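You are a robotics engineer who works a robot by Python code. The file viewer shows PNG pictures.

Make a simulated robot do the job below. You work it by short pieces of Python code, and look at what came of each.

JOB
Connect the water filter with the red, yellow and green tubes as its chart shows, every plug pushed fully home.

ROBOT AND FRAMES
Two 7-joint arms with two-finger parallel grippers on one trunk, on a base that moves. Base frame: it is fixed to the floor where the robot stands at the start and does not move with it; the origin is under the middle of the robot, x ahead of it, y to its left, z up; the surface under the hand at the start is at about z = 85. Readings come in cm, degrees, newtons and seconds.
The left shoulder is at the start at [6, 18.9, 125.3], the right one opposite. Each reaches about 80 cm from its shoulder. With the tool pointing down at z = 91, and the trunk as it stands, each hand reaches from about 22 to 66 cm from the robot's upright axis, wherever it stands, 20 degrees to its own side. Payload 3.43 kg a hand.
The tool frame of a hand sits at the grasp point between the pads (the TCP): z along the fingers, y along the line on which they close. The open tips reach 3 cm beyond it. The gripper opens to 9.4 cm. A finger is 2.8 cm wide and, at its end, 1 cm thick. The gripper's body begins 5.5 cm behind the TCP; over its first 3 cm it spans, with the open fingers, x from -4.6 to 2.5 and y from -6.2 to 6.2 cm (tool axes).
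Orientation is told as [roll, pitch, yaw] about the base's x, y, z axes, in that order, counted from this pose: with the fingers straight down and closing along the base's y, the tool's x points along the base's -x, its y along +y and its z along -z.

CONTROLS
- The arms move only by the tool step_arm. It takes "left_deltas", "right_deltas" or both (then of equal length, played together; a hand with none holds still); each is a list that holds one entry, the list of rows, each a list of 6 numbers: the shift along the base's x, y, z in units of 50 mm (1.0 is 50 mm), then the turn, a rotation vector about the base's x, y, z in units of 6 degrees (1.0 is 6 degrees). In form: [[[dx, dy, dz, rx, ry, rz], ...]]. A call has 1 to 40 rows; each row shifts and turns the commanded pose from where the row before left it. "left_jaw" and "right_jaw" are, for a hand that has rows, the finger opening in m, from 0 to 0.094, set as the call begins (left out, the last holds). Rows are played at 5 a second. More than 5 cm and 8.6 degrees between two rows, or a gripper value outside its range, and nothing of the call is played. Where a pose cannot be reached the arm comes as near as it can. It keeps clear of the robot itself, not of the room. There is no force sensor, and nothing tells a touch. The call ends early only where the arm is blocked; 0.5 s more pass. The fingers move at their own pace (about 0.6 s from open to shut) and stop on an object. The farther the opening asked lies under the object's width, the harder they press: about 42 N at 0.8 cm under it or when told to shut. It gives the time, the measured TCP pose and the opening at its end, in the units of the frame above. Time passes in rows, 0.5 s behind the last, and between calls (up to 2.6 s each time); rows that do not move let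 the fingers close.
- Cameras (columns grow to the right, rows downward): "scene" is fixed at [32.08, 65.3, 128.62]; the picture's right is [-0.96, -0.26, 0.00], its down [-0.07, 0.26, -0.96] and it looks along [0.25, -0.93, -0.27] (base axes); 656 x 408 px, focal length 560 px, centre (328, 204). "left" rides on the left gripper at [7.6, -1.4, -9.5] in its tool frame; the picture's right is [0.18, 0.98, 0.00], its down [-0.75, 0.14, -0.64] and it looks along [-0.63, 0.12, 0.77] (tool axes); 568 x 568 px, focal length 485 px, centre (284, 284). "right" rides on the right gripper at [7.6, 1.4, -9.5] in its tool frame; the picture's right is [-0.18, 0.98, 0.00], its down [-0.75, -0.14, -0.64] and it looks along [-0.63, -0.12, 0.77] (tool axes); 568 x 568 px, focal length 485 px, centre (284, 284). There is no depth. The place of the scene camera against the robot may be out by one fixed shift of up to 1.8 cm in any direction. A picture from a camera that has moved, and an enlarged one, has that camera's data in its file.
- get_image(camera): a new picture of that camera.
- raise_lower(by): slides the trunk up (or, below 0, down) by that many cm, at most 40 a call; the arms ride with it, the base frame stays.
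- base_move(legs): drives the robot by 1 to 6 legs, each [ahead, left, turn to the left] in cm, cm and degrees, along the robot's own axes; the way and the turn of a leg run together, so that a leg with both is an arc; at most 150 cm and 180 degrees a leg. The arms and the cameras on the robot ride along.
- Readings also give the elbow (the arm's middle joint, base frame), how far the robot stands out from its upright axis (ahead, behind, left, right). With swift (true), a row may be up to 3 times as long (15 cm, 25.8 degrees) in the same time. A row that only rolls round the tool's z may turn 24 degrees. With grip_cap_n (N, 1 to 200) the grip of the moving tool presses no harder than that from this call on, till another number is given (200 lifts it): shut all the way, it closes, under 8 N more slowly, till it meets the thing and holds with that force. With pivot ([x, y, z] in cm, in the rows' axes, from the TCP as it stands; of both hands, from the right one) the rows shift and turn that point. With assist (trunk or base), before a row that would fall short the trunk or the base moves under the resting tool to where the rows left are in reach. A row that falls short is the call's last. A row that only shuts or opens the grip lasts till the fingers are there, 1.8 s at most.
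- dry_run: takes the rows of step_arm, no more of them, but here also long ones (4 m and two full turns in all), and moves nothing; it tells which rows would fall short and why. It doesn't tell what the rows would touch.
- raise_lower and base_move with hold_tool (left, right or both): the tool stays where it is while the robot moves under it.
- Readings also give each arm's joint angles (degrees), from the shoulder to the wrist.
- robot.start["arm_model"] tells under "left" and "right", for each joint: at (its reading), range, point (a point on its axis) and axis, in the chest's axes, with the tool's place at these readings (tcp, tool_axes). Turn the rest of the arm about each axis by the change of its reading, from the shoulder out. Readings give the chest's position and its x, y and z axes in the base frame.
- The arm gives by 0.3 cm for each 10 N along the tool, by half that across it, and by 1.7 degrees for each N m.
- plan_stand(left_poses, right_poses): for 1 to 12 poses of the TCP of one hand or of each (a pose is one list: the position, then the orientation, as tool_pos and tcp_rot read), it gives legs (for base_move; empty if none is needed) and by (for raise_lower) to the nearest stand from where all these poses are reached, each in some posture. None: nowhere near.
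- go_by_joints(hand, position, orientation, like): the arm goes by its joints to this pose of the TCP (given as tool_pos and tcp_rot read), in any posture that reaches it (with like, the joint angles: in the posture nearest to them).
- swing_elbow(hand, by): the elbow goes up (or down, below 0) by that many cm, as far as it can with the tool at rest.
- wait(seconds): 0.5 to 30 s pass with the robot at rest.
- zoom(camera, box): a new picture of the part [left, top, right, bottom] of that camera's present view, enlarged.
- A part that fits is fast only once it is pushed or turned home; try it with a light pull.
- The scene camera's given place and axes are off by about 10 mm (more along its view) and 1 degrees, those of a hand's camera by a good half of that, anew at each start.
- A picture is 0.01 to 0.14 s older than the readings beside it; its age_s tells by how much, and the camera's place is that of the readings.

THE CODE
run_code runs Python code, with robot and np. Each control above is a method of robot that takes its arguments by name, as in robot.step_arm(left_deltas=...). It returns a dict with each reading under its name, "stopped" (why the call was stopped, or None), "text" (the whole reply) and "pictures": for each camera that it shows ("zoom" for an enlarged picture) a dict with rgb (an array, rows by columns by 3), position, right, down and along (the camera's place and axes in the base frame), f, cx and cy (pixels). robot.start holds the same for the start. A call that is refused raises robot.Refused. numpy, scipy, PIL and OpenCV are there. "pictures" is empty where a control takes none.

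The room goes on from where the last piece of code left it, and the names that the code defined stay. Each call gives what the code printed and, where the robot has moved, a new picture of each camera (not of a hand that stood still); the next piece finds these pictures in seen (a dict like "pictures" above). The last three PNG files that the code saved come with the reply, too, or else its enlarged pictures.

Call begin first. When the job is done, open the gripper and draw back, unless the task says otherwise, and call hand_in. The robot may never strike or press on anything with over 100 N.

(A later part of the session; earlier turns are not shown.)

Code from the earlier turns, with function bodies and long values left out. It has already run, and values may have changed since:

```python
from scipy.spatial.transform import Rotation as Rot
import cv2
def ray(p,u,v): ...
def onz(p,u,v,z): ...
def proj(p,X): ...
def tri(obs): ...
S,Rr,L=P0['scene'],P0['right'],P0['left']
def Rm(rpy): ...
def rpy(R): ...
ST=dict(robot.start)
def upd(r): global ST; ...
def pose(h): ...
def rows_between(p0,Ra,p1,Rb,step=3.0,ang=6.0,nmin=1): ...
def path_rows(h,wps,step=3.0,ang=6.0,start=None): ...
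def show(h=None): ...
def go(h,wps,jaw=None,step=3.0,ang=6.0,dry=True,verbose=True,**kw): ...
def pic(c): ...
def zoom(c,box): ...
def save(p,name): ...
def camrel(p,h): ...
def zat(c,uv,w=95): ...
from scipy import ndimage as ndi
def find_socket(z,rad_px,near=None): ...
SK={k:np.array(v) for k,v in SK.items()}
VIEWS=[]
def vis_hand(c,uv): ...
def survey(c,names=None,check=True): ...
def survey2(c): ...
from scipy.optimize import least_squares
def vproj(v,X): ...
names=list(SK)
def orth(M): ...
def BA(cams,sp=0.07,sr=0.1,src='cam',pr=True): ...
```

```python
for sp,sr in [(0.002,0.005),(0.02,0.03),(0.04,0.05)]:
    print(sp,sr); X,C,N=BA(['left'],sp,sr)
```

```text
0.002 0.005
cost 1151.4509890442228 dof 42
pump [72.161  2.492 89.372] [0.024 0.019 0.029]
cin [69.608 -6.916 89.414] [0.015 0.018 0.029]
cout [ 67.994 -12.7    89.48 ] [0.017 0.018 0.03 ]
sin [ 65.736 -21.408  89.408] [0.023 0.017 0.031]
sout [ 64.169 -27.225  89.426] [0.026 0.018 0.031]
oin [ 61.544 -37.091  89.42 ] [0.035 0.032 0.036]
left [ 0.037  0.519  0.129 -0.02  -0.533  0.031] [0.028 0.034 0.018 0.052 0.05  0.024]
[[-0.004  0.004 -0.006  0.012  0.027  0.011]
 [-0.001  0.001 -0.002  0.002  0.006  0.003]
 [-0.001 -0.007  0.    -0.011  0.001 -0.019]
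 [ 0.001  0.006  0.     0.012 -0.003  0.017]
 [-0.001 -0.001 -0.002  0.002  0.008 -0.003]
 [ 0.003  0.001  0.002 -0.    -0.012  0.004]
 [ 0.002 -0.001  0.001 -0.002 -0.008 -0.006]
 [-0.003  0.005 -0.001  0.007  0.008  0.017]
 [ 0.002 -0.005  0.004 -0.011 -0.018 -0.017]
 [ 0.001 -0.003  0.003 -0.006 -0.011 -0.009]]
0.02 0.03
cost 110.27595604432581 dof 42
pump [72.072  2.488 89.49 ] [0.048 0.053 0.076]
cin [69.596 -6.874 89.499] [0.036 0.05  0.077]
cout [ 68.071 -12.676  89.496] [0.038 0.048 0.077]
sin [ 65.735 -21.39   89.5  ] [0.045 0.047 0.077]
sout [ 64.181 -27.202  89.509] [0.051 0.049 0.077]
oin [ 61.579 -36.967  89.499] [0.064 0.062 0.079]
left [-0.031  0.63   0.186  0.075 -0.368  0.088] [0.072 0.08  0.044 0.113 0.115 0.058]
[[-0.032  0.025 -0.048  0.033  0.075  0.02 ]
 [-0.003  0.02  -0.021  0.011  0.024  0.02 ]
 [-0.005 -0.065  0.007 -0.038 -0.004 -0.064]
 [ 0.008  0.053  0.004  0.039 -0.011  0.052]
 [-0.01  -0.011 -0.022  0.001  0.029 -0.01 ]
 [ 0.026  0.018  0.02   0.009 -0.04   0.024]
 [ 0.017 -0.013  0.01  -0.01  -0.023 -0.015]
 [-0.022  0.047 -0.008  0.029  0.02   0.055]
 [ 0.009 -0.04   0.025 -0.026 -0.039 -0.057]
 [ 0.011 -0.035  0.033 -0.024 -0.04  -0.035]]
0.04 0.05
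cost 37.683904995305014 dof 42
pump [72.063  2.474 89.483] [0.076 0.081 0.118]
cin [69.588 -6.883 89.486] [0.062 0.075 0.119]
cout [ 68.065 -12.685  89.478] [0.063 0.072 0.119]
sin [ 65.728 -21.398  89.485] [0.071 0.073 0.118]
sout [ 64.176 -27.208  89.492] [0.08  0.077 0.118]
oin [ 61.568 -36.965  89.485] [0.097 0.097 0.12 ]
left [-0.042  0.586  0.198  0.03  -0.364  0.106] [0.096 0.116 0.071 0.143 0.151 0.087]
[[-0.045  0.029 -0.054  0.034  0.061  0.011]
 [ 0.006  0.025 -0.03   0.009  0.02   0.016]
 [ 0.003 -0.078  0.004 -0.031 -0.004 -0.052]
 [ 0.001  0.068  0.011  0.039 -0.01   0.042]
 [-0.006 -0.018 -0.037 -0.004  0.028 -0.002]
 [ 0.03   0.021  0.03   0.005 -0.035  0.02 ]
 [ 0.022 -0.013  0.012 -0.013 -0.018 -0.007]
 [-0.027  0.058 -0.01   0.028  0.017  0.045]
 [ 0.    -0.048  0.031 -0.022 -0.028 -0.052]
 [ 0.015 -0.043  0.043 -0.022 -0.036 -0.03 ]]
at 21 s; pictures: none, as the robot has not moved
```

```python
X,C,N=BA(['left'],0.04,0.05,pr=False)
for k in names: SK[k]=X[k].copy()
go('left',[([45,12,112],[0,-20,0])])
_=survey('scene',check=False)
for wp in [([48,-30,104],[0,-28,-14]),([48,-32,98],[0,-30,-14]),([50,-28,104],[0,-25,20]),([53,-26,104],[0,-8,-35]),([53,-28,103],[0,-10,10]),([53,-14,101],[0,-28,-40]),([48,-14,104],[0,-38,-10]),([53,-6,101],[0,-28,10]),([52,-20,98],[0,-30,-14])]:
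    r=go('right',[wp],verbose=False)
    if r is None: continue
    upd(robot.wait(seconds=0.5)); show('right'); survey2('right')
```

```text
left [45.14, 12.03, 112.06] [0.1, -20.0, 0.0] open 9.4 j [-12.1, 30.8, -12.8, 132.3, -22.5, 11.0, 33.5] elb [22.12, 15.62, 153.12]
t 22.9 stopped None chest [0.12, -0.07, 125.39]
pump ring-hole [-1.405 -0.268] dia 2.167 0.765 off [-65. -42.]
cin ring-hole [-0.798 -0.021] dia 2.062 0.715 off [-56. -44.]
cout ring-hole [-0.898 -0.135] dia 2.016 0.722 off [-52. -45.]
sin ring-hole [-1.042 -0.178] dia 1.98 0.693 off [-48. -46.]
sout ring-hole [-0.972  0.009] dia 1.963 0.683 off [-46. -46.]
oin ring-hole [-0.288 -0.169] dia 2.434 0.943 off [-83. 140.]
right [47.78, -29.78, 103.93] [-0.2, -28.0, -13.6] open 9.36 j [14.6, 6.0, 60.2, 85.5, 34.1, 0.2, -34.9] elb [22.88, -23.21, 144.52]
t 26.6 stopped None chest [0.17, -0.06, 125.39]
sin ring-hole [-0.133 -0.562] dia 1.835 0.744 off [-137.   59.]
sout ring-hole [-0.688  2.904] dia 2.129 0.774 off [ 14. -55.]
oin ring-hole [0.25  2.006] dia 2.007 0.734 off [ -3. -60.]
right [48.12, -31.98, 98.09] [0.0, -30.1, -14.3] open 9.36 j [18.4, 1.8, 91.8, 53.5, 35.8, 3.5, -39.3] elb [21.36, -23.72, 137.08]
t 28.2 stopped None chest [0.22, -0.09, 125.46]
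sout ring-hole [ 0.105 -2.631] dia 1.619 0.714 off [ 123. -195.]
oin ring-hole [0.076 1.837] dia 1.963 0.72 off [ 18. -52.]
right [49.97, -28.18, 103.97] [-0.1, -24.9, 19.8] open 9.36 j [18.8, 1.9, 79.9, 55.3, 35.0, 27.2, -67.9] elb [21.89, -24.5, 140.14]
t 30.2 stopped None chest [0.22, -0.09, 125.5]
cin ring-hole [1.135 1.1  ] dia 1.614 0.616 off [-50. -31.]
cout ring-hole [-2.451  1.246] dia 2.045 0.741 off [  7. -28.]
sin ring-hole [-3.033  2.038] dia 1.984 0.724 off [  5. -43.]
sout ring-hole [-2.954  2.428] dia 2.04 0.742 off [  1. -57.]
oin ring-hole [-1.713  0.251] dia 2.501 0.838 off [-19. -89.]
right [53.03, -25.8, 104.1] [-0.1, -8.1, -34.9] open 9.36 j [6.8, 23.6, 52.9, 56.5, -6.0, 39.9, 32.4] elb [28.6, -21.72, 140.28]
t 33.3 stopped None chest [0.27, -0.07, 125.5]
sin ring-hole [ 0.567 -1.258] dia 1.615 0.643 off [-138.  -52.]
sout ring-hole [1.961 3.705] dia 2.12 0.778 off [ 21. -45.]
oin ring-hole [1.66  2.348] dia 1.958 0.712 off [ -2. -39.]
right [52.91, -28.17, 102.86] [0.3, -9.6, 9.7] open 9.36 j [12.9, 24.8, 53.2, 56.9, 6.9, 36.4, -27.9] elb [28.3, -24.21, 139.83]
t 35.9 stopped None chest [0.27, -0.09, 125.5]
cout ring-hole [0.419 3.716] dia 2.017 0.838 off [  -7. -179.]
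sin ring-hole [-2.387  3.388] dia 2.012 0.729 off [ 15. -43.]
sout ring-hole [-2.308  3.586] dia 1.959 0.717 off [  8. -51.]
oin ring-hole [-0.047  4.691] dia 1.717 0.653 off [12. 10.]
right [53.01, -13.97, 101.06] [-0.2, -28.7, -39.7] open 9.36 j [-16.0, 15.2, 78.1, 43.4, -44.5, 34.7, 91.2] elb [24.82, -13.45, 136.43]
t 38.8 stopped None chest [0.21, -0.07, 125.41]
cout ring-hole [-0.756  3.068] dia 1.318 0.534 off [-122.  127.]
sin ring-hole [2.477 1.832] dia 2.066 0.755 off [ 17. -39.]
sout ring-hole [2.591 1.595] dia 1.979 0.717 off [  3. -35.]
oin ring-hole [3.98  0.785] dia 2.045 0.719 off [-15. -29.]
right [48.11, -14.02, 103.96] [0.3, -37.5, -10.2] open 9.36 j [-13.3, -16.6, 96.1, 64.3, -86.2, 13.8, 105.1] elb [17.26, -15.99, 140.14]
t 41.0 stopped None chest [0.06, -0.02, 125.3]
cin ring-hole [-1.313  1.518] dia 2.209 0.802 off [ 28. -35.]
cout ring-hole [-0.807  1.604] dia 2.087 0.759 off [ 22. -41.]
sin ring-hole [-0.039  1.848] dia 2.027 0.736 off [ 10. -48.]
sout ring-hole [0.571 1.745] dia 2.086 0.76 off [  0. -53.]
right [52.91, -5.89, 101.0] [-0.2, -27.9, 10.1] open 9.36 j [-17.0, 25.5, 47.6, 78.5, -80.4, 3.4, 86.4] elb [28.06, -12.18, 141.27]
t 42.7 stopped None chest [0.24, 0.08, 125.65]
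pump ring-hole [-2.475  1.895] dia 2.005 0.717 off [  1. -32.]
cin ring-hole [-1.836  1.67 ] dia 1.988 0.725 off [-12. -47.]
cout ring-hole [-1.552  1.945] dia 2.125 0.777 off [-24. -58.]
right [52.04, -20.05, 97.98] [0.0, -30.4, -13.9] open 9.36 j [-2.1, 11.9, 80.0, 57.2, -80.4, 8.1, 94.2] elb [25.06, -18.52, 137.32]
t 44.7 stopped None chest [0.35, 0.07, 125.67]
cout ring-hole [-0.474 -1.899] dia 1.57 0.617 off [-102. -192.]
sin ring-hole [-0.162  2.467] dia 1.998 0.734 off [ 15. -36.]
sout ring-hole [0.493 2.472] dia 1.969 0.723 off [  3. -40.]
oin ring-hole [0.038 0.964] dia 1.733 0.688 off [ 199. -166.]
at 45 s; pictures: scene, right, left, 177_zoom.png, 178_zoom.png, 179_zoom.png
```

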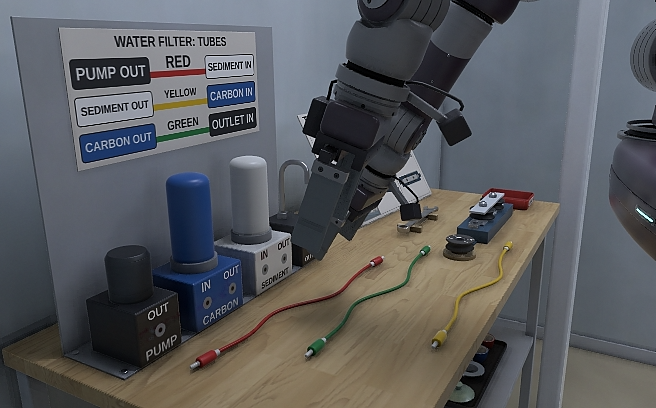

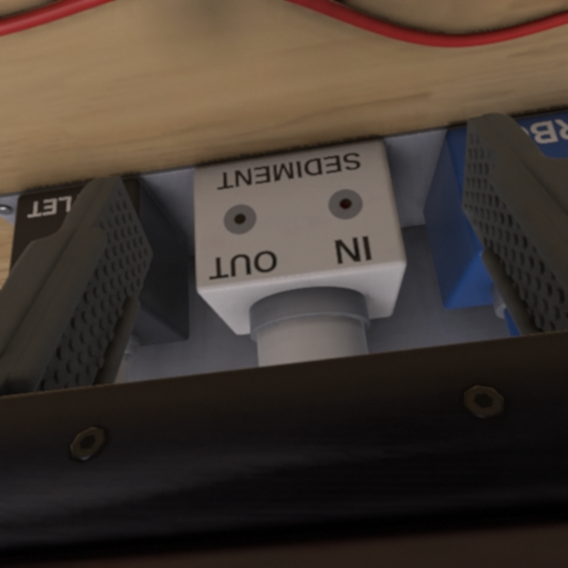

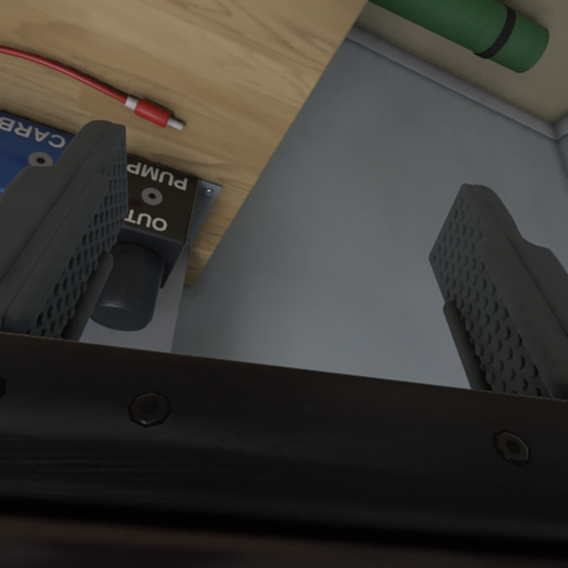

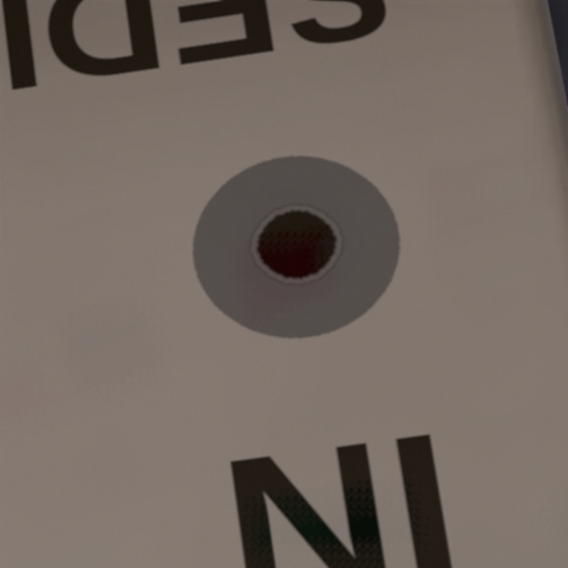

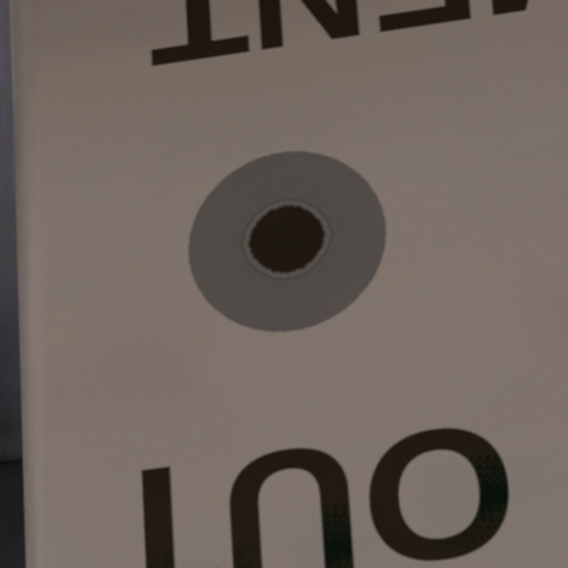

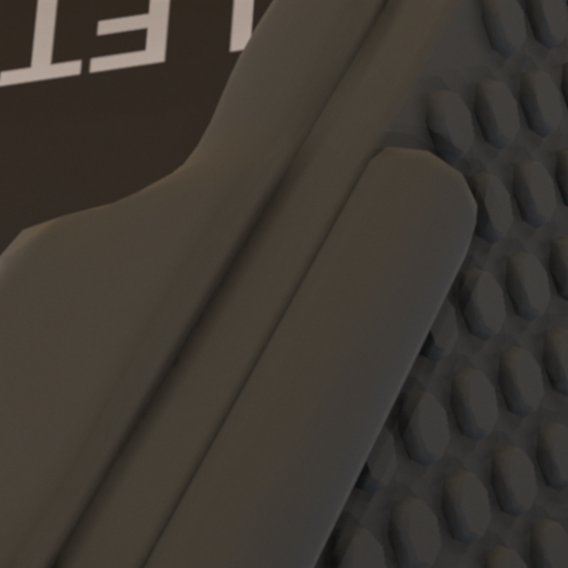

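```python
for i,v in enumerate(VIEWS):
    if v['cam']=='left': continue
    for k in list(v['obs']):
        e=(v['obs'][k]['xy']-vproj(v,SK[k]))*2870
        ok=(-66<e[1]<-20 and abs(e[0])<35) if v['cam']=='right' else k!='oin'
        if not ok: print('drop',i,k); del v['obs'][k]
X,C,N=BA(['left','right','scene'],0.04,0.05)
for k in names: SK[k]=X[k].copy()
def cal(p,c):
    q=dict(p); Rc=orth(np.array([p['right'],p['down'],p['along']]).T)
    q['position']=np.array(p['position'])+Rc@C[c][:3]
    Rc=Rc@Rot.from_rotvec(C[c][3:],degrees=True).as_matrix()
    q['right'],q['down'],q['along']=Rc.T; q['cam']=c
    return q
A=np.array([SK[k] for k in names]); d=np.linalg.svd(A-A.mean(0))[2][0]; d*=np.sign(d[1])
Wv=np.array([d[0],d[1],0]);Wv/=np.linalg.norm(Wv); Uv=np.array([Wv[1],-Wv[0],0]); Zv=np.array([0,0,1.])
YAW=np.degrees(np.arctan2(Uv[1],Uv[0])); print(YAW,(A-A[0])@np.array([Uv,Wv,Zv]).T)
for c in ('left','right'):
    vs=[v for v in VIEWS if v['cam']==c]
    print(c,np.mean([v['tcp'][1].T@(v['pos']-v['tcp'][0]) for v in vs],0))
```

```text
drop 10 oin
drop 11 sin
drop 12 sout
drop 13 cin
drop 13 oin
drop 14 sin
drop 15 cout
drop 15 oin
drop 16 cout
drop 19 cout
drop 19 oin
cost 82.06295251522144 dof 96
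pump [72.111  2.377 89.553] [0.062 0.059 0.087]
cin [69.595 -6.983 89.557] [0.047 0.054 0.086]
cout [ 68.056 -12.777  89.549] [0.044 0.052 0.086]
sin [ 65.7   -21.471  89.557] [0.04  0.052 0.085]
sout [ 64.136 -27.261  89.563] [0.042 0.052 0.086]
oin [ 61.517 -36.991  89.561] [0.053 0.059 0.087]
left [-0.141  0.567  0.194 -0.101 -0.372  0.202] [0.08  0.094 0.054 0.123 0.123 0.065]
right [-0.379  0.639  0.628  0.361  0.568 -0.425] [0.085 0.094 0.054 0.121 0.119 0.067]
scene [ 0.487  0.305  1.235 -0.662  0.528  0.127] [0.801 0.844 0.515 0.417 0.401 0.605]
[[-0.053  0.024 -0.042  0.031  0.055  0.008]
 [ 0.011  0.022 -0.027  0.005  0.017  0.015]
 [ 0.009 -0.069  0.    -0.028 -0.003 -0.044]
 [ 0.014  0.079 -0.002  0.045 -0.007  0.054]
 [ 0.007 -0.022 -0.045  0.013  0.02  -0.01 ]
 [ 0.037  0.023  0.04   0.006 -0.047  0.019]
 [ 0.001 -0.027  0.012 -0.011 -0.008 -0.013]
 [-0.026  0.045 -0.012  0.019  0.019  0.039]
 [ 0.007 -0.058  0.021 -0.04  -0.019 -0.057]
 [ 0.014 -0.047  0.062 -0.029 -0.048 -0.029]
 [-0.    -0.    -0.     0.     0.    -0.   ]
 [ 0.048  0.032  0.054  0.018 -0.065  0.022]
 [-0.013 -0.054  0.01  -0.022 -0.002 -0.037]
 [ 0.002  0.019  0.02  -0.005 -0.01   0.036]
 [-0.001  0.006 -0.011  0.011  0.004 -0.001]
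 [ 0.008  0.003  0.014  0.016 -0.016 -0.013]
 [-0.017  0.001 -0.043  0.023  0.03  -0.002]
 [-0.035 -0.066  0.004 -0.029  0.013 -0.065]
 [ 0.039  0.063  0.01   0.018 -0.022  0.045]
 [-0.053  0.027 -0.066  0.019  0.062  0.008]]
-15.067005973246134 [[  0.      0.      0.   ]
 [  0.003  -9.693   0.004]
 [  0.023 -15.687  -0.004]
 [  0.009 -24.695   0.004]
 [  0.003 -30.692   0.01 ]
 [  0.003 -40.769   0.008]]
left [ 7.62 -1.48 -9.46]
right [ 7.522  1.333 -9.568]
at 45 s; pictures: none, as the robot has not moved
```

```python
Lc,Rc_,Sc=cal(L,'left'),cal(Rr,'right'),cal(S,'scene')
def plug_rough(p,tip,back,z=85.8):
    a=onz(p,*tip,z);b=onz(p,*back,z);d=a-b
    return a,b,np.degrees(np.arctan2(d[1],d[0])),np.linalg.norm(d)
print('redL',plug_rough(Lc,(285,287),(248,270)))
print('greenL',plug_rough(Lc,(248,177),(202,158)))
print('redR',plug_rough(Rc_,(224,220),(269,227)))
print('greenR',plug_rough(Rc_,(123,162),(172,165)))
print('yelL',plug_rough(Rc_,(557,43),(503,39)))
print('scene redL',plug_rough(Sc,(191,368),(220,351)))
print('scene yelR',plug_rough(Sc,(511,241),(505,251)))
print('pulley',onz(Rc_,113,95,86))
def dry(h,wps):
    d=robot.dry_run(**{h+'_deltas':[path_rows(h,wps,8,15)]}); return d['text']
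for nm,pos,yaw in [('redL',[65,1,88.5],70),('redR',[49,-38,88.5],-100),('yelL',[35,-12,88.5],90),('yelR',[24,-60,88.5],-110),('greenL',[51,-5,88.5],75),('greenR',[40,-46,88.5],-100)]:
    for h in ('left','right'):
        print(nm,h,dry(h,[(np.array(pos)+[0,0,8],[0,-20,yaw]),(pos,[0,-20,yaw])]))
```

```text
redL (array([66.298,  4.794, 85.8  ]), array([64.444, -0.081, 85.8  ]), np.float64(69.17437779064439), np.float64(5.2159543001626565))
greenL (array([52.171, -1.697, 85.8  ]), array([50.893, -6.568, 85.8  ]), np.float64(75.29797035318165), np.float64(5.035505497185164))
redR (array([ 47.948, -41.545,  85.8  ]), array([ 49.74 , -36.789,  85.8  ]), np.float64(-110.6474382444406), np.float64(5.082472891182367))
greenR (array([ 39.39 , -49.955,  85.8  ]), array([ 40.589, -45.135,  85.8  ]), np.float64(-103.97409287064367), np.float64(4.9678267921956305))
yelL (array([35.465, -8.183, 85.8  ]), array([ 34.298, -12.897,  85.8  ]), np.float64(76.10482624313445), np.float64(4.856123652338747))
scene redL (array([66.532,  4.588, 85.8  ]), array([64.623, -0.378, 85.8  ]), np.float64(68.97051357245175), np.float64(5.320115634590422))
scene yelR (array([ 22.341, -58.803,  85.8  ]), array([ 23.868, -52.042,  85.8  ]), np.float64(-102.73179082869021), np.float64(6.931169453260144))
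pulley [ 32.804 -48.227  86.   ]
redL left left hand would fall short: row 5, 6 (row 5: joint 6 at its end (1 is at the shoulder); short by 4.7 cm and 12.0 degrees; no clear posture reaches the last pose from here; it does with the base 7.1 cm ahead and -7.1 to the left; it does with the tool turned by [-10.0, -27.0, -10.0] degrees about the base axes; with assist the robot looks for a place from which the rows are in reach)
redL right right hand would fall short: row 7 (row 7: the arm is stretched; short by 5.0 cm and 0.0 degrees; the last pose is in reach with the trunk moved by -5.0 cm; with assist the robot looks for a place from which the rows are in reach)
redR left left hand would fall short: row 4, 5, 6, 7, 8 (row 4: the arm would meet the other arm; short by 6.3 cm and 12.0 degrees; no clear posture reaches the last pose from here; it does with the base 0.0 cm ahead and -30.0 to the left; with assist the robot looks for a place from which the rows are in reach)
redR right every row is in reach
yelL left left hand would fall short: row 5, 6, 7 (row 5: the arm would meet the other arm; short by 3.5 cm and 10.0 degrees; the last pose is in reach with the trunk moved by 5.0 cm; with assist the robot looks for a place from which the rows are in reach)
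yelL right every row is in reach
yelR left left hand would fall short: row 4, 5, 6, 7, 8, 9, 10, 11 (row 4: the arm would meet the other arm; short by 2.8 cm and 4.0 degrees; no clear posture reaches the last pose from here; it does with the base 0.0 cm ahead and -30.0 to the left; with assist the robot looks for a place from which the rows are in reach)
yelR right every row is in reach
greenL left left hand would fall short: row 6 (row 6: the arm would meet the other arm; short by 4.5 cm and 0.0 degrees; the last pose is in reach with the trunk moved by -5.0 cm; with assist the robot looks for a place from which the rows are in reach)
greenL right every row is in reach
greenR left left hand would fall short: row 4, 5, 6, 7, 8, 9 (row 4: the arm would meet the other arm; short by 6.0 cm and 10.0 degrees; no clear posture reaches the last pose from here; it does with the base 14.1 cm ahead and -14.1 to the left; with assist the robot looks for a place from which the rows are in reach)
greenR right every row is in reach
at 45 s; pictures: scene
```

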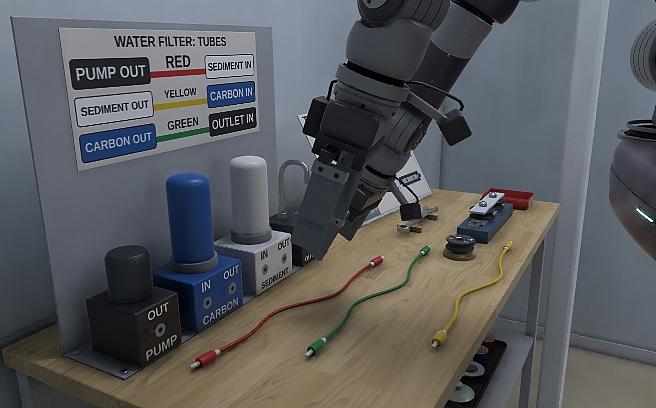

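```python
go('right',[([42,-28,108],[0,-10,-14])])
go('left',[([32,32,112],[0,0,-60]),([28,38,108],[0,0,-100])])
print(ST['stands out'])
```

```text
right [42.02, -27.85, 108.02] [0.0, -10.0, -14.1] open 9.36 j [14.1, 37.1, -13.5, 132.0, 0.2, 14.3, -0.2] elb [24.38, -23.59, 151.41]
t 46.9 stopped None chest [0.33, 0.06, 125.67]
left [27.77, 37.99, 108.07] [-0.2, -0.4, -100.0] open 9.4 j [41.2, 27.7, -5.0, 138.0, 0.2, 19.5, -141.4] elb [18.62, 29.71, 153.22]
t 51.4 stopped None chest [0.18, -0.04, 125.73]
[45.8, 23.0, 48.4, 34.2]
at 51 s; pictures: scene, right, left
```

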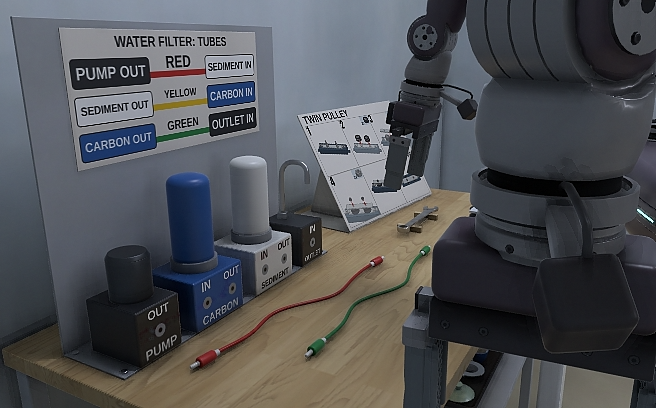

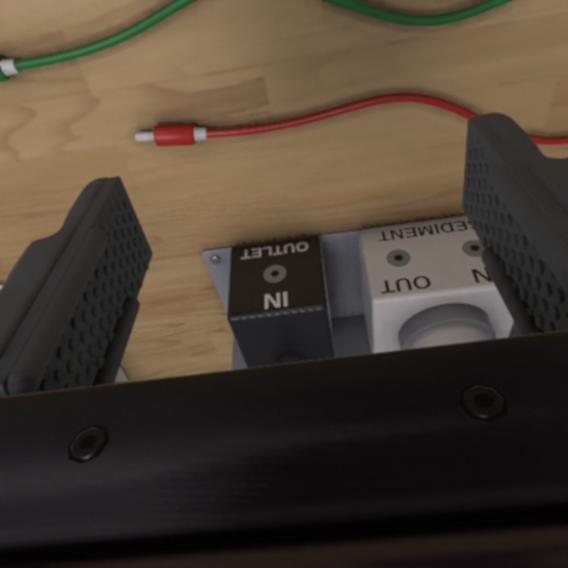

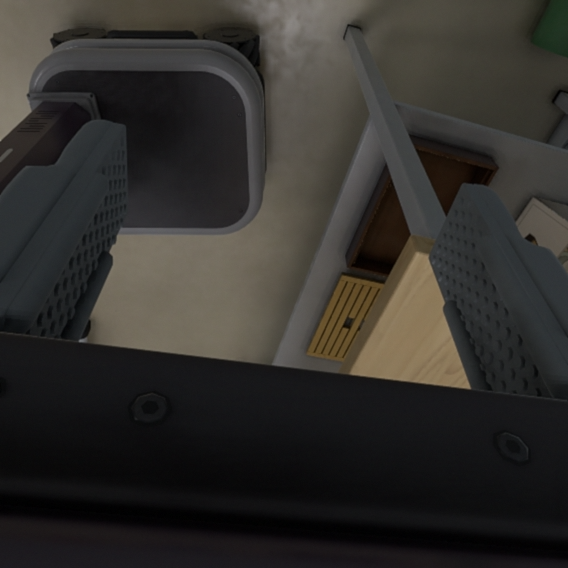

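```python
p=cal(seen['left'],'left')
UW=np.array([Uv,Wv,Zv])
for z in (0,10,15,20,25):
    print(z,[onz(p,*uv,z)[:2] for uv in [(266,100),(265,190),(30,85),(130,39),(170,234),(258,35)]])
print('leg foot',onz(p,352,28,0),UW@onz(p,352,28,0)); print('corner',UW@onz(p,412,236,85))
for z in (20,30,40,50): print(z,UW@onz(p,368,120,z),UW@onz(p,272,364,z))
AM=robot.start['arm_model']
def fk(h,q,chest=None):
    m=AM[h]; R=np.eye(3);t=np.zeros(3); pts=[]
    for i in range(7):
        a=np.array(m['axis'][i]);a=a/np.linalg.norm(a);c=np.array(m['point'][i])
        pts.append(R@c+t)
        Ri=Rot.from_rotvec(a*np.radians(q[i]-m['at'][i])).as_matrix()
        t=t+R@(c-Ri@c); R=R@Ri
    return R@np.array(m['tcp'])+t, R@np.array(m['tool_axes']).T, pts
for h in ('left','right'):
    t,R,_=fk(h,ST[h+'_joint angles']); print(t+ST['chest position'],rpy(R),ST[h+'_tool_pos'],ST[h+'_tcp_rot'])
def ik(h,pos,R,chest,heading=0,q0=None,margin=3):
    m=AM[h]; lo=np.array(m['range'])[:,0]+margin; hi=np.array(m['range'])[:,1]-margin
    Rb=Rot.from_euler('z',heading,degrees=True).as_matrix()
    pl=Rb.T@(np.array(pos)-chest); Rl=Rb.T@R
    q0=np.clip([0,35,30,70,0,30,0] if q0 is None else q0,lo+.1,hi-.1)
    def res(q):
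        t,Rq,_=fk(h,q); return np.r_[t-pl,Rot.from_matrix(Rq@Rl.T).as_rotvec(degrees=True)*0.3,(q-q0)*1e-3]
    s=least_squares(res,q0,bounds=(lo,hi)); return s.x,np.linalg.norm(s.fun[:6])
```

```text
0 [array([22.522,  3.536]), array([ 21.763, -20.833]), array([-33.305,   6.679]), array([-7.561, 16.827]), array([ -6.371, -35.566]), array([21.033, 17.809])]
10 [array([22.953,  7.069]), array([ 22.259, -15.23 ]), array([-28.13 ,   9.945]), array([-4.573, 19.23 ]), array([ -3.485, -28.711]), array([21.59 , 20.129])]
15 [array([23.169,  8.835]), array([ 22.507, -12.428]), array([-25.543,  11.578]), array([-3.08 , 20.432]), array([ -2.042, -25.283]), array([21.869, 21.289])]
20 [array([23.384, 10.601]), array([22.755, -9.627]), array([-22.956,  13.21 ]), array([-1.586, 21.633]), array([ -0.598, -21.856]), array([22.148, 22.449])]
25 [array([23.6  , 12.368]), array([23.003, -6.825]), array([-20.368,  14.843]), array([-0.092, 22.835]), array([  0.845, -18.428]), array([22.427, 23.608])]
leg foot [41.711 19.333  0.   ] [35.251 29.511  0.   ]
corner [30.63  31.744 85.   ]
20 [40.94  17.941 20.   ] [ 40.91  -61.078  20.   ]
30 [38.277 21.297 30.   ] [ 38.249 -49.633  30.   ]
40 [35.613 24.654 40.   ] [ 35.589 -38.187  40.   ]
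50 [32.95  28.011 50.   ] [ 32.929 -26.741  50.   ]
[ 27.852  37.899 108.245] [  -0.03    -0.225 -100.016] [27.77, 37.99, 108.07] [-0.2, -0.4, -100.0]
[ 42.007 -27.888 108.23 ] [ -0.081 -10.046 -14.102] [42.13, -27.83, 108.09] [-0.1, -10.0, -14.1]
at 51 s; pictures: none, as the robot has not moved
```

```python
TH=20.
def dirv(yaw): return np.array([np.cos(np.radians(yaw)),np.sin(np.radians(yaw)),0])
tips={'redL':([66.3,4.8],69.2),'greenL':([52.2,-1.7],75.3),'yelL':([35.5,-8.2],76),'redR':([47.9,-41.5],-110.6),'greenR':([39.4,-50],-104),'yelR':([22.3,-58.8],-103)}
PS=[]
for k,(t,y) in tips.items():
    PS.append((k,'left' if k[-1]=='L' else 'right',np.r_[t,88.45]-4.1*dirv(y),Rm([0,-TH,y])))
for k in names:
    PS.append((k,'left' if k in('pump','cin','cout') else 'right',SK[k]-2.7*Uv+[0,0,2.65],Rm([0,-TH,YAW])))
for ahead in (4,6,7):
  for zc in (120,125,130):
    ch=np.r_[(ahead*Uv)[:2],zc]; out=[]
    for k,h,pos,R in PS:
        q,e=ik(h,pos,R,ch,YAW); out.append(f'{k}:{e:.1f}')
    print(ahead,zc,' '.join(out))
ch=np.r_[(6*Uv)[:2],125]
for k,h,pos,R in PS: print(k,ik(h,pos,R,ch,YAW)[0].round())
```

```text
4 120 redL:0.0 greenL:0.0 yelL:0.0 redR:0.0 greenR:0.0 yelR:0.0 pump:0.0 cin:0.0 cout:0.0 sin:0.0 sout:0.0 oin:0.0
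4 125 redL:0.0 greenL:0.0 yelL:0.0 redR:0.0 greenR:0.0 yelR:0.0 pump:0.0 cin:0.0 cout:0.0 sin:0.0 sout:0.0 oin:0.0
4 130 redL:0.0 greenL:0.0 yelL:0.0 redR:0.0 greenR:0.0 yelR:0.0 pump:0.0 cin:0.0 cout:0.0 sin:0.0 sout:0.0 oin:0.0
6 120 redL:0.0 greenL:0.0 yelL:0.0 redR:0.0 greenR:0.0 yelR:0.0 pump:0.0 cin:0.0 cout:0.0 sin:0.0 sout:0.0 oin:0.0
6 125 redL:0.0 greenL:0.0 yelL:0.0 redR:0.0 greenR:0.0 yelR:0.0 pump:0.0 cin:0.0 cout:0.0 sin:0.0 sout:0.0 oin:0.0
6 130 redL:0.0 greenL:0.0 yelL:0.0 redR:0.0 greenR:0.0 yelR:0.0 pump:0.0 cin:0.0 cout:0.0 sin:0.0 sout:0.0 oin:0.0
7 120 redL:0.0 greenL:0.0 yelL:0.0 redR:0.0 greenR:0.0 yelR:0.0 pump:0.0 cin:0.0 cout:0.0 sin:0.0 sout:0.0 oin:0.0
7 125 redL:0.0 greenL:0.0 yelL:0.0 redR:0.0 greenR:0.0 yelR:0.0 pump:0.0 cin:0.0 cout:0.0 sin:0.0 sout:0.0 oin:0.0
7 130 redL:0.0 greenL:0.0 yelL:0.0 redR:0.0 greenR:0.0 yelR:0.0 pump:0.0 cin:0.0 cout:0.0 sin:0.0 sout:0.0 oin:0.0
redL [ -9.  67.  31.  40. -28.  47. 114.]
greenL [-25.  48.  52.  51. -28.  41. 138.]
yelL [-49.  56.  22.  91. 153. -29. -14.]
redR [ -3.  55.  45.  45. -30.  42. 122.]
greenR [ 12.  36.  73.  40. -39.  32. 111.]
yelR [ 41.  18.  92.  47. -59.  17. 104.]
pump [ 3. 55. 32. 58.  3. 15. -5.]
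cin [ -9.  55.  33.  55. -11.  17.  19.]
cout [-16.  58.  32.  51. -15.  21.  29.]
sin [-18.  59.  31.  50. -16.  22.  31.]
sout [-11.  56.  33.  54. -12.  18.  22.]
oin [ 1. 55. 32. 58.  2. 15. -3.]
at 51 s; pictures: none, as the robot has not moved
```

```python
go('left',[([34,32,112],[0,0,-60]),([38,20,112],[0,-15,0])])
r=upd(robot.base_move(legs=[[0,0,-15],[6,0,0]]))
print(r['text'])
```

```text
left [38.04, 19.95, 111.92] [0.0, -14.8, 0.1] open 9.4 j [2.3, 18.4, -4.6, 141.4, 3.2, 9.9, -5.3] elb [18.25, 19.21, 154.66]
t 56.1 stopped None chest [0.16, -0.01, 125.41]
t: 58.6
left_tool_pos: [47.83, 7.73, 111.87]
left_tcp_rot: [0.0, -14.7, -15.0]
left_opening: 9.4
left_joint angles: [2.3, 18.3, -4.6, 141.5, 3.2, 9.9, -5.2]
left_elbow: [28.26, 12.41, 155.09]
right_tool_pos: [39.22, -39.53, 108.01]
right_tcp_rot: [0.0, -10.0, -29.0]
right_opening: 9.36
right_joint angles: [14.1, 36.5, -13.7, 132.1, -0.1, 15.1, 0.1]
right_elbow: [23.21, -30.65, 151.48]
trunk travel left (down, up): [-82.5, 16.5]
robot x, y, heading: [6.17, -1.24, -15.0]
stands out: [45.9, 25.3, 26.4, 34.3]
chest position: [6.23, -1.59, 125.22]
chest axes: [[0.9656, -0.2601, -0.0025], [0.2601, 0.9656, 0.0003], [0.0024, -0.0009, 1.0]]
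at 59 s; pictures: scene, right, left
```

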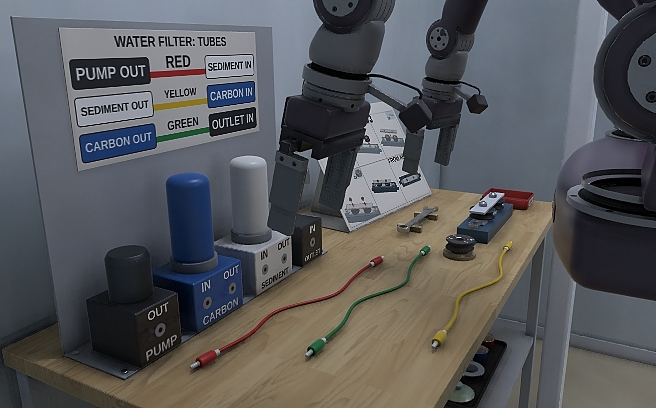

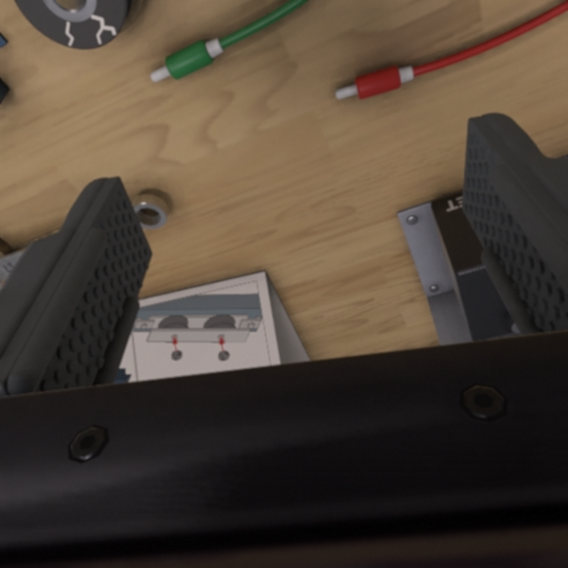

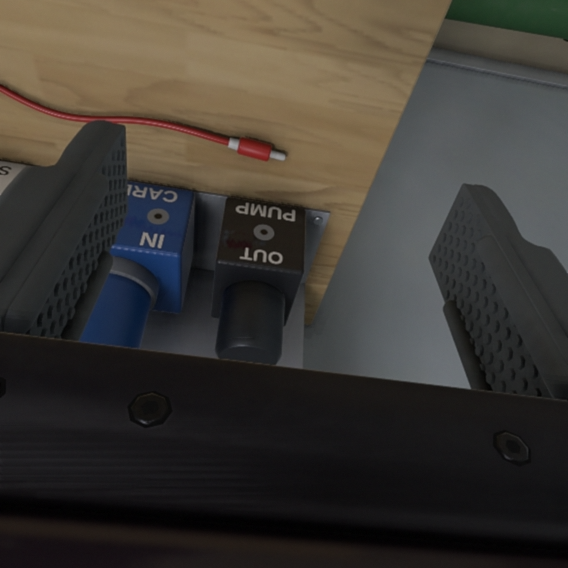

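```python
def zX(c,X,w=95,p=None):
    p=cal(pic(c),c) if p is None else p
    if c=='scene': w=max(w,110)
    return cal(zat(c,proj(p,X),w),c)
def sock_check(c,ks):
    p=cal(pic(c),c); out={}
    for k in ks:
        z=zX(c,SK[k],p=p); d=(SK[k]-z['position'])@z['along']
        s=find_socket(z,0.32*z['f']/d,near=proj(z,SK[k]))
        if s is None: print(k,'none'); continue
        o,dv=ray(z,*s['ring']); Xp=o+dv*((SK[k]-o)@Uv)/(dv@Uv)
        out[k]=Xp; print(c,k,'px',s['ring']-proj(z,SK[k]),'uwz',UW@(Xp-SK[k]))
    return out
sock_check('left',['pump','cin'])
zl1=zX('left',[65.4,2.5,85.8]); zr1=zX('right',[48.8,-39.2,85.8]); zs1=zX('scene',[65.4,2.5,85.8])
```

```text
left pump px [-7.649  5.711] uwz [-0.   -0.11  0.14]
left cin px [-9.246  5.688] uwz [-0.    -0.111  0.141]
at 59 s; pictures: 207_zoom.png, 209_zoom.png, 211_zoom.png
```

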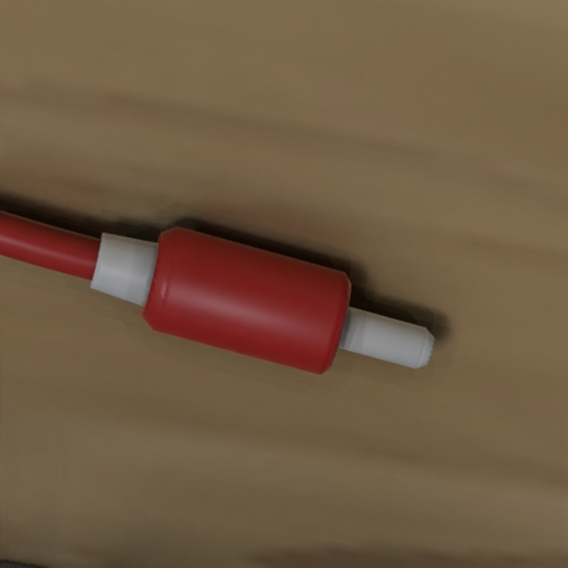

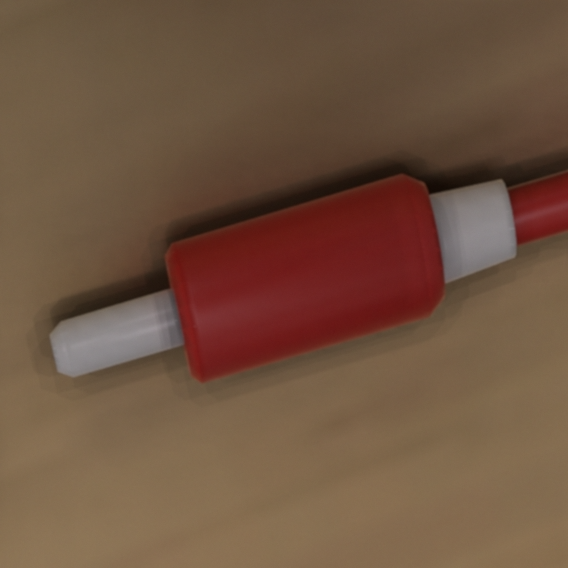

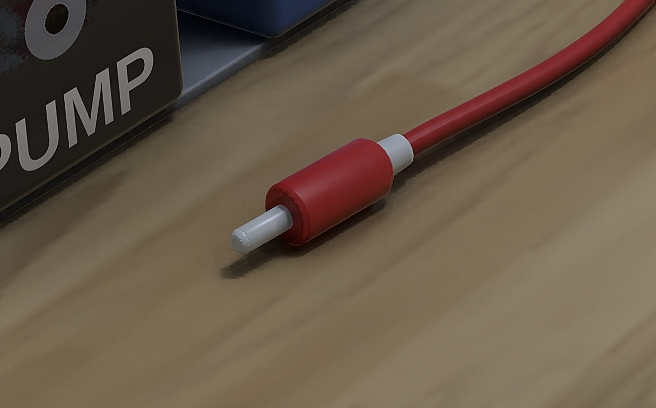

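```python
DIM=dict(rb=0.8,Lb=2.8,rp=0.3,Lp=1.4,Lc=0.8,rc0=0.5,rc1=0.42,cb=0.13,cp=0.1)
def parts(D):
    return [[(0,D['rp']),(D['Lp']-D['cp'],D['rp']),(D['Lp'],D['rp']-D['cp'])],
            [(0,D['rb']-D['cb']),(-D['cb'],D['rb']),(-D['Lb']+D['cb'],D['rb']),(-D['Lb'],D['rb']-D['cb'])],
            [(-D['Lb'],D['rc0']),(-D['Lb']-D['Lc'],D['rc1'])]]
def axdir(yaw,pit): return np.array([np.cos(np.radians(yaw))*np.cos(np.radians(pit)),np.sin(np.radians(yaw))*np.cos(np.radians(pit)),np.sin(np.radians(pit))])
def projn(p,Xs):
    r=Xs-p['position']; z=r@p['along']
    return np.c_[p['cx']+p['f']*(r@p['right'])/z,p['cy']+p['f']*(r@p['down'])/z]
TT=np.linspace(0,2*np.pi,64,endpoint=False); NN=np.c_[np.cos(np.linspace(0,2*np.pi,720,endpoint=False)),np.sin(np.linspace(0,2*np.pi,720,endpoint=False))]
from scipy.spatial import ConvexHull
def hulls(p,F,a,D=None):
    D=D or DIM; e1=np.cross(a,Zv);e1/=np.linalg.norm(e1);e2=np.cross(a,e1)
    circ=np.outer(np.cos(TT),e1)+np.outer(np.sin(TT),e2); out=[]
    for pt in parts(D):
        P=projn(p,np.concatenate([F+s*a+r*circ for s,r in pt])); out.append((P,ConvexHull(P)))
    return out
def sdist(H,pts): return (pts@H.equations[:,:2].T+H.equations[:,2]).max(1)
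def colmask(rgb,col):
    x=cv2.GaussianBlur(np.asarray(rgb).astype(np.float32),(0,0),0.8)+2; R_,G_,B_=x[...,0],x[...,1],x[...,2]
    if col=='red': return (R_>1.9*G_)&(R_>45)
    if col=='green': return (G_>1.2*R_)&(G_>1.1*B_)&(G_>25)
    if col=='yellow': return (G_>2.3*B_)&(R_>70)&(R_<1.6*G_)
def whitemask(rgb,lo=75):
    x=cv2.GaussianBlur(np.asarray(rgb).astype(np.float32),(0,0),0.8)
    return (x[...,2]>0.80*x[...,0])&(x.mean(2)>lo)&(x[...,2]<1.25*x[...,0])
def contour_pts(z,col):
    mb=colmask(z['rgb'],col); mw=whitemask(z['rgb'])
    m=ndi.binary_fill_holes(ndi.binary_closing(mb|mw,iterations=3))
    cs,_=cv2.findContours(m.astype(np.uint8),cv2.RETR_EXTERNAL,cv2.CHAIN_APPROX_NONE)
    return np.concatenate([c[:,0,:] for c in cs if len(c)>60])[::2]+0.5
def overlay(z,F,a,name=None,pts=None,extra=None):
    im=np.ascontiguousarray(np.asarray(z['rgb']).astype(np.uint8)).copy()
    for P,H in hulls(z,F,a): cv2.polylines(im,[np.round((P[H.vertices]-.5)*8).astype(np.int32)],True,(0,255,255),1,cv2.LINE_AA,3)
    if pts is not None:
        for q in pts: im[int(q[1]),int(q[0])]=(255,0,255)
    if extra is not None:
        for q in extra: cv2.drawMarker(im,tuple(int(t) for t in q),(0,255,0),cv2.MARKER_CROSS,10,1)
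    if name: save(im,name)
    return im
def fit_plug(zs,col,F0,yaw0,pit0=0,zfix=None,pfix=True,dims=(),scales=(30,10,3,1.5)):
    P=[contour_pts(z,col) for z in zs]; x=np.r_[F0,yaw0,pit0,[DIM[k] for k in dims]]
    def un(x):
        D=dict(DIM);D.update(dict(zip(dims,x[5:]))); return x[:3],axdir(x[3],x[4]),D
    def dist(x,P):
        F,a,D=un(x); return [np.min([sdist(H,pts) for _,H in hulls(z,F,a,D)],0)+0.5 for z,pts in zip(zs,P)]
    for sc in scales:
        Ps=[pts[np.abs(d)<max(5*sc,6)] for pts,d in zip(P,dist(x,P))]
        def res(x):
            r=np.concatenate(dist(x,Ps)); r=np.sign(r)*np.sqrt(np.log1p((r/sc)**2))
            return np.r_[r,(x[2]-zfix)*300 if zfix is not None else 0,(x[4]-pit0)*(30 if pfix else 0.1)]
        s=least_squares(res,x,diff_step=None,x_scale=np.r_[.1,.1,.1,1,1,[.1]*len(dims)]); x=s.x
    d=dist(x,Ps); return x,[(len(k),round(float(np.median(np.abs(k))),2)) for k in d],Ps
x,q,Ps=fit_plug([zl1,zs1],'red',[65.8,3.5,85.8],69,dims=('rb','Lb','rp','Lp','Lc','rc0','rc1','cb','cp'),pfix=False)
print(x,q)
x2,q,Ps2=fit_plug([zr1],'red',[48.4,-40.2,85.8],-110,zfix=x[2],dims=('rb','Lb','rp','Lp','Lc','rc0','rc1','cb','cp'))
print(x2,q)
overlay(zl1,x[:3],axdir(*x[3:5]),'a.png',Ps[0]);overlay(zs1,x[:3],axdir(*x[3:5]),'b.png',Ps[1]);overlay(zr1,x2[:3],axdir(*x2[3:5]),'c.png',Ps2[0]);
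```

```text
[66.183  3.279 85.789 70.315  2.755  0.744  2.87   0.306  1.365 10.352
  0.296 -0.228  0.191  0.151] [(468, 0.65), (421, 1.31)]
[  48.346  -40.299   85.789 -111.883   -0.       0.733    2.758    0.289
    1.407    1.4      0.462    0.256    0.114    0.123] [(609, 0.75)]
at 59 s; pictures: a.png, b.png, c.png
```

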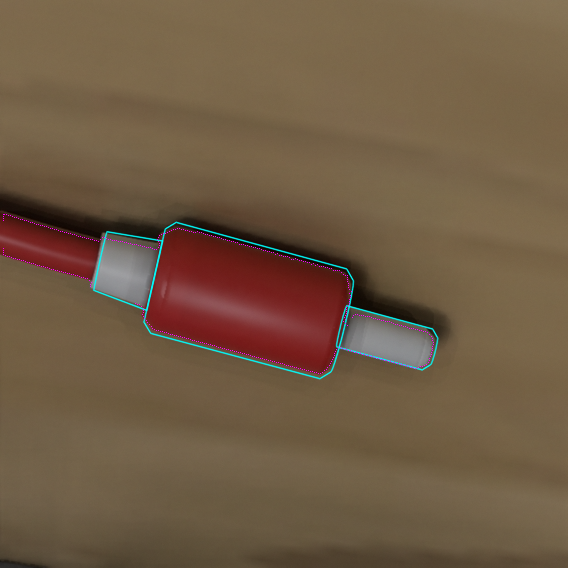

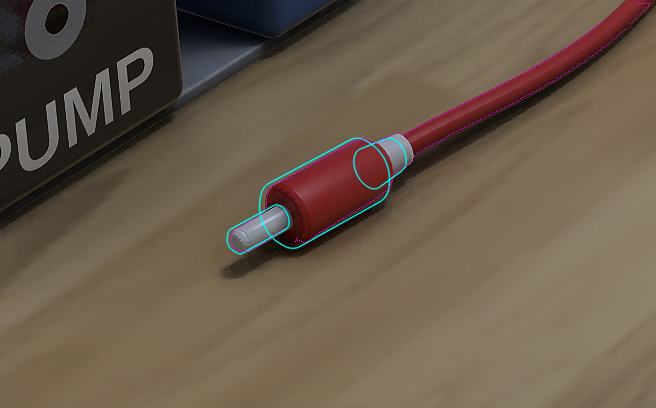

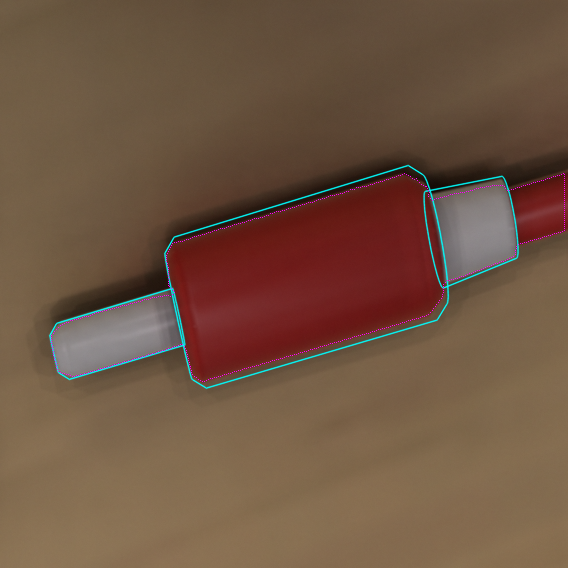

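```python
DIM.update(rb=0.75,Lb=2.8,rp=0.3,Lp=1.4,Lc=0.8,rc0=0.5,rc1=0.4,cb=0.12,cp=0.1)
UF=float(np.mean([SK[k]@Uv for k in names]))
def onu(p,u,v,U=None):
    o,d=ray(p,u,v); return o+d*((UF if U is None else U)-o@Uv)/(d@Uv)
p=cal(pic('left'),'left')
for uv in [(216,264),(304,273),(183,254),(228,197),(305,208)]: print(uv,UW@onu(p,*uv))
x,q,Ps=fit_plug([zl1],'red',[66.18,3.28,85.78],70,zfix=85.78); print(x,q)
FWD=2.7; ZG=88.5
def grasp_pose(F,yaw,th=None):
    t=np.array(F,float)-FWD*dirv(yaw); t[2]=ZG; return t,Rm([0,-TH,yaw])
t,R=grasp_pose(x[:3],x[3]); print(t,UW@t,UF)
PL={'redL':x}
go('left',[([54,2,102],[0,-20,25]),(t-4*Uv+[0,0,8],R)],jaw=0.04)
```

```text
(216, 264) [69.021 17.046 94.096]
(304, 273) [69.021 24.829 93.711]
(183, 254) [69.021 14.111 93.526]
(228, 197) [69.021 17.152 85.897]
(305, 208) [69.021 24.739 85.739]
[66.185  3.231 85.78  67.496  0.003] [(380, 0.63)]
[65.152  0.736 88.5  ] [62.72  17.647 88.5  ] 69.02143340820385
left [61.31, 1.77, 96.44] [0.2, -20.2, 67.5] open 3.97 j [-10.3, 46.5, 31.7, 66.5, -31.8, 40.9, 118.2] elb [41.84, 3.43, 135.92]
t 62.0 stopped None chest [6.19, -1.61, 125.2]
at 62 s; pictures: scene, left
```

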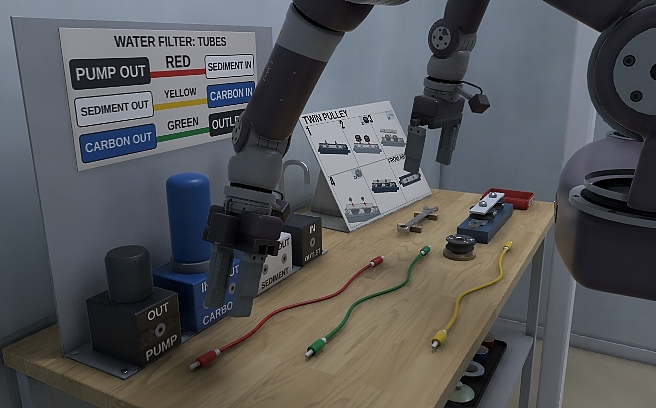

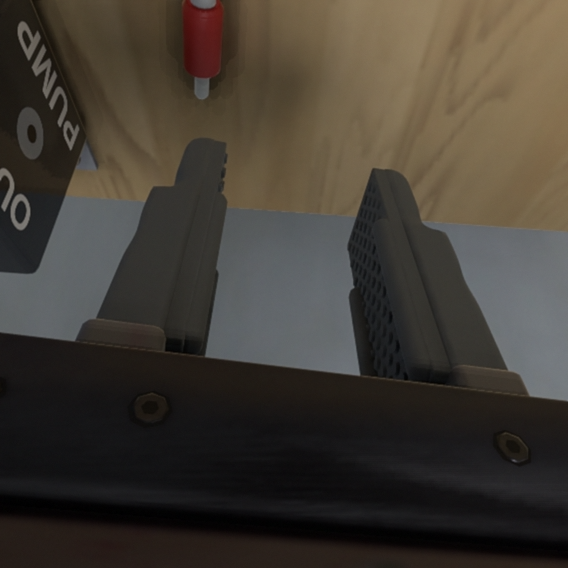

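```python
def whitemask(rgb,lo=75):
    x=cv2.GaussianBlur(np.asarray(rgb).astype(np.float32),(0,0),0.8)
    return (x[...,2]>0.80*x[...,0])&(x.mean(2)>lo)&(x[...,2]<1.25*x[...,0])
zl2=zX('left',PL['redL'][:3]-1.0*dirv(68),w=130)
x,q,Ps=fit_plug([zl1,zl2],'red',PL['redL'][:3],68,pfix=False); print(x,q)
overlay(zl2,x[:3],axdir(*x[3:5]),'a.png',Ps[1])
x,q,Ps=fit_plug([zl2],'red',PL['redL'][:3],68,zfix=85.78); print(x,q)
t,R=grasp_pose(x[:3],x[3])
go('left',[(t+[0,0,3.5],R)],step=1.5)
zl3=zX('left',x[:3]-1.0*dirv(68),w=190)
x,q,Ps=fit_plug([zl3],'red',x[:3],x[3],zfix=85.78); print(x,q)
overlay(zl3,x[:3],axdir(*x[3:5]),'b.png',Ps[0])
zs=zX('scene',t+[0,0,5],w=200); save(zs,'c.png')
```

```text
[65.844  3.293 86.181 68.023  0.384] [(375, 0.95), (433, 1.92)]
[66.006  3.583 85.776 67.861  0.002] [(444, 0.69)]
left [65.05, 1.14, 92.07] [0.1, -19.7, 67.5] open 3.97 j [-9.0, 61.5, 25.6, 53.6, -29.3, 43.8, 113.7] elb [43.96, 2.71, 130.1]
t 63.3 stopped None chest [6.07, -1.75, 125.27]
[65.953  3.554 85.776 68.249 -0.011] [(382, 1.14)]
at 63 s; pictures: scene, left, a.png, b.png, c.png
```

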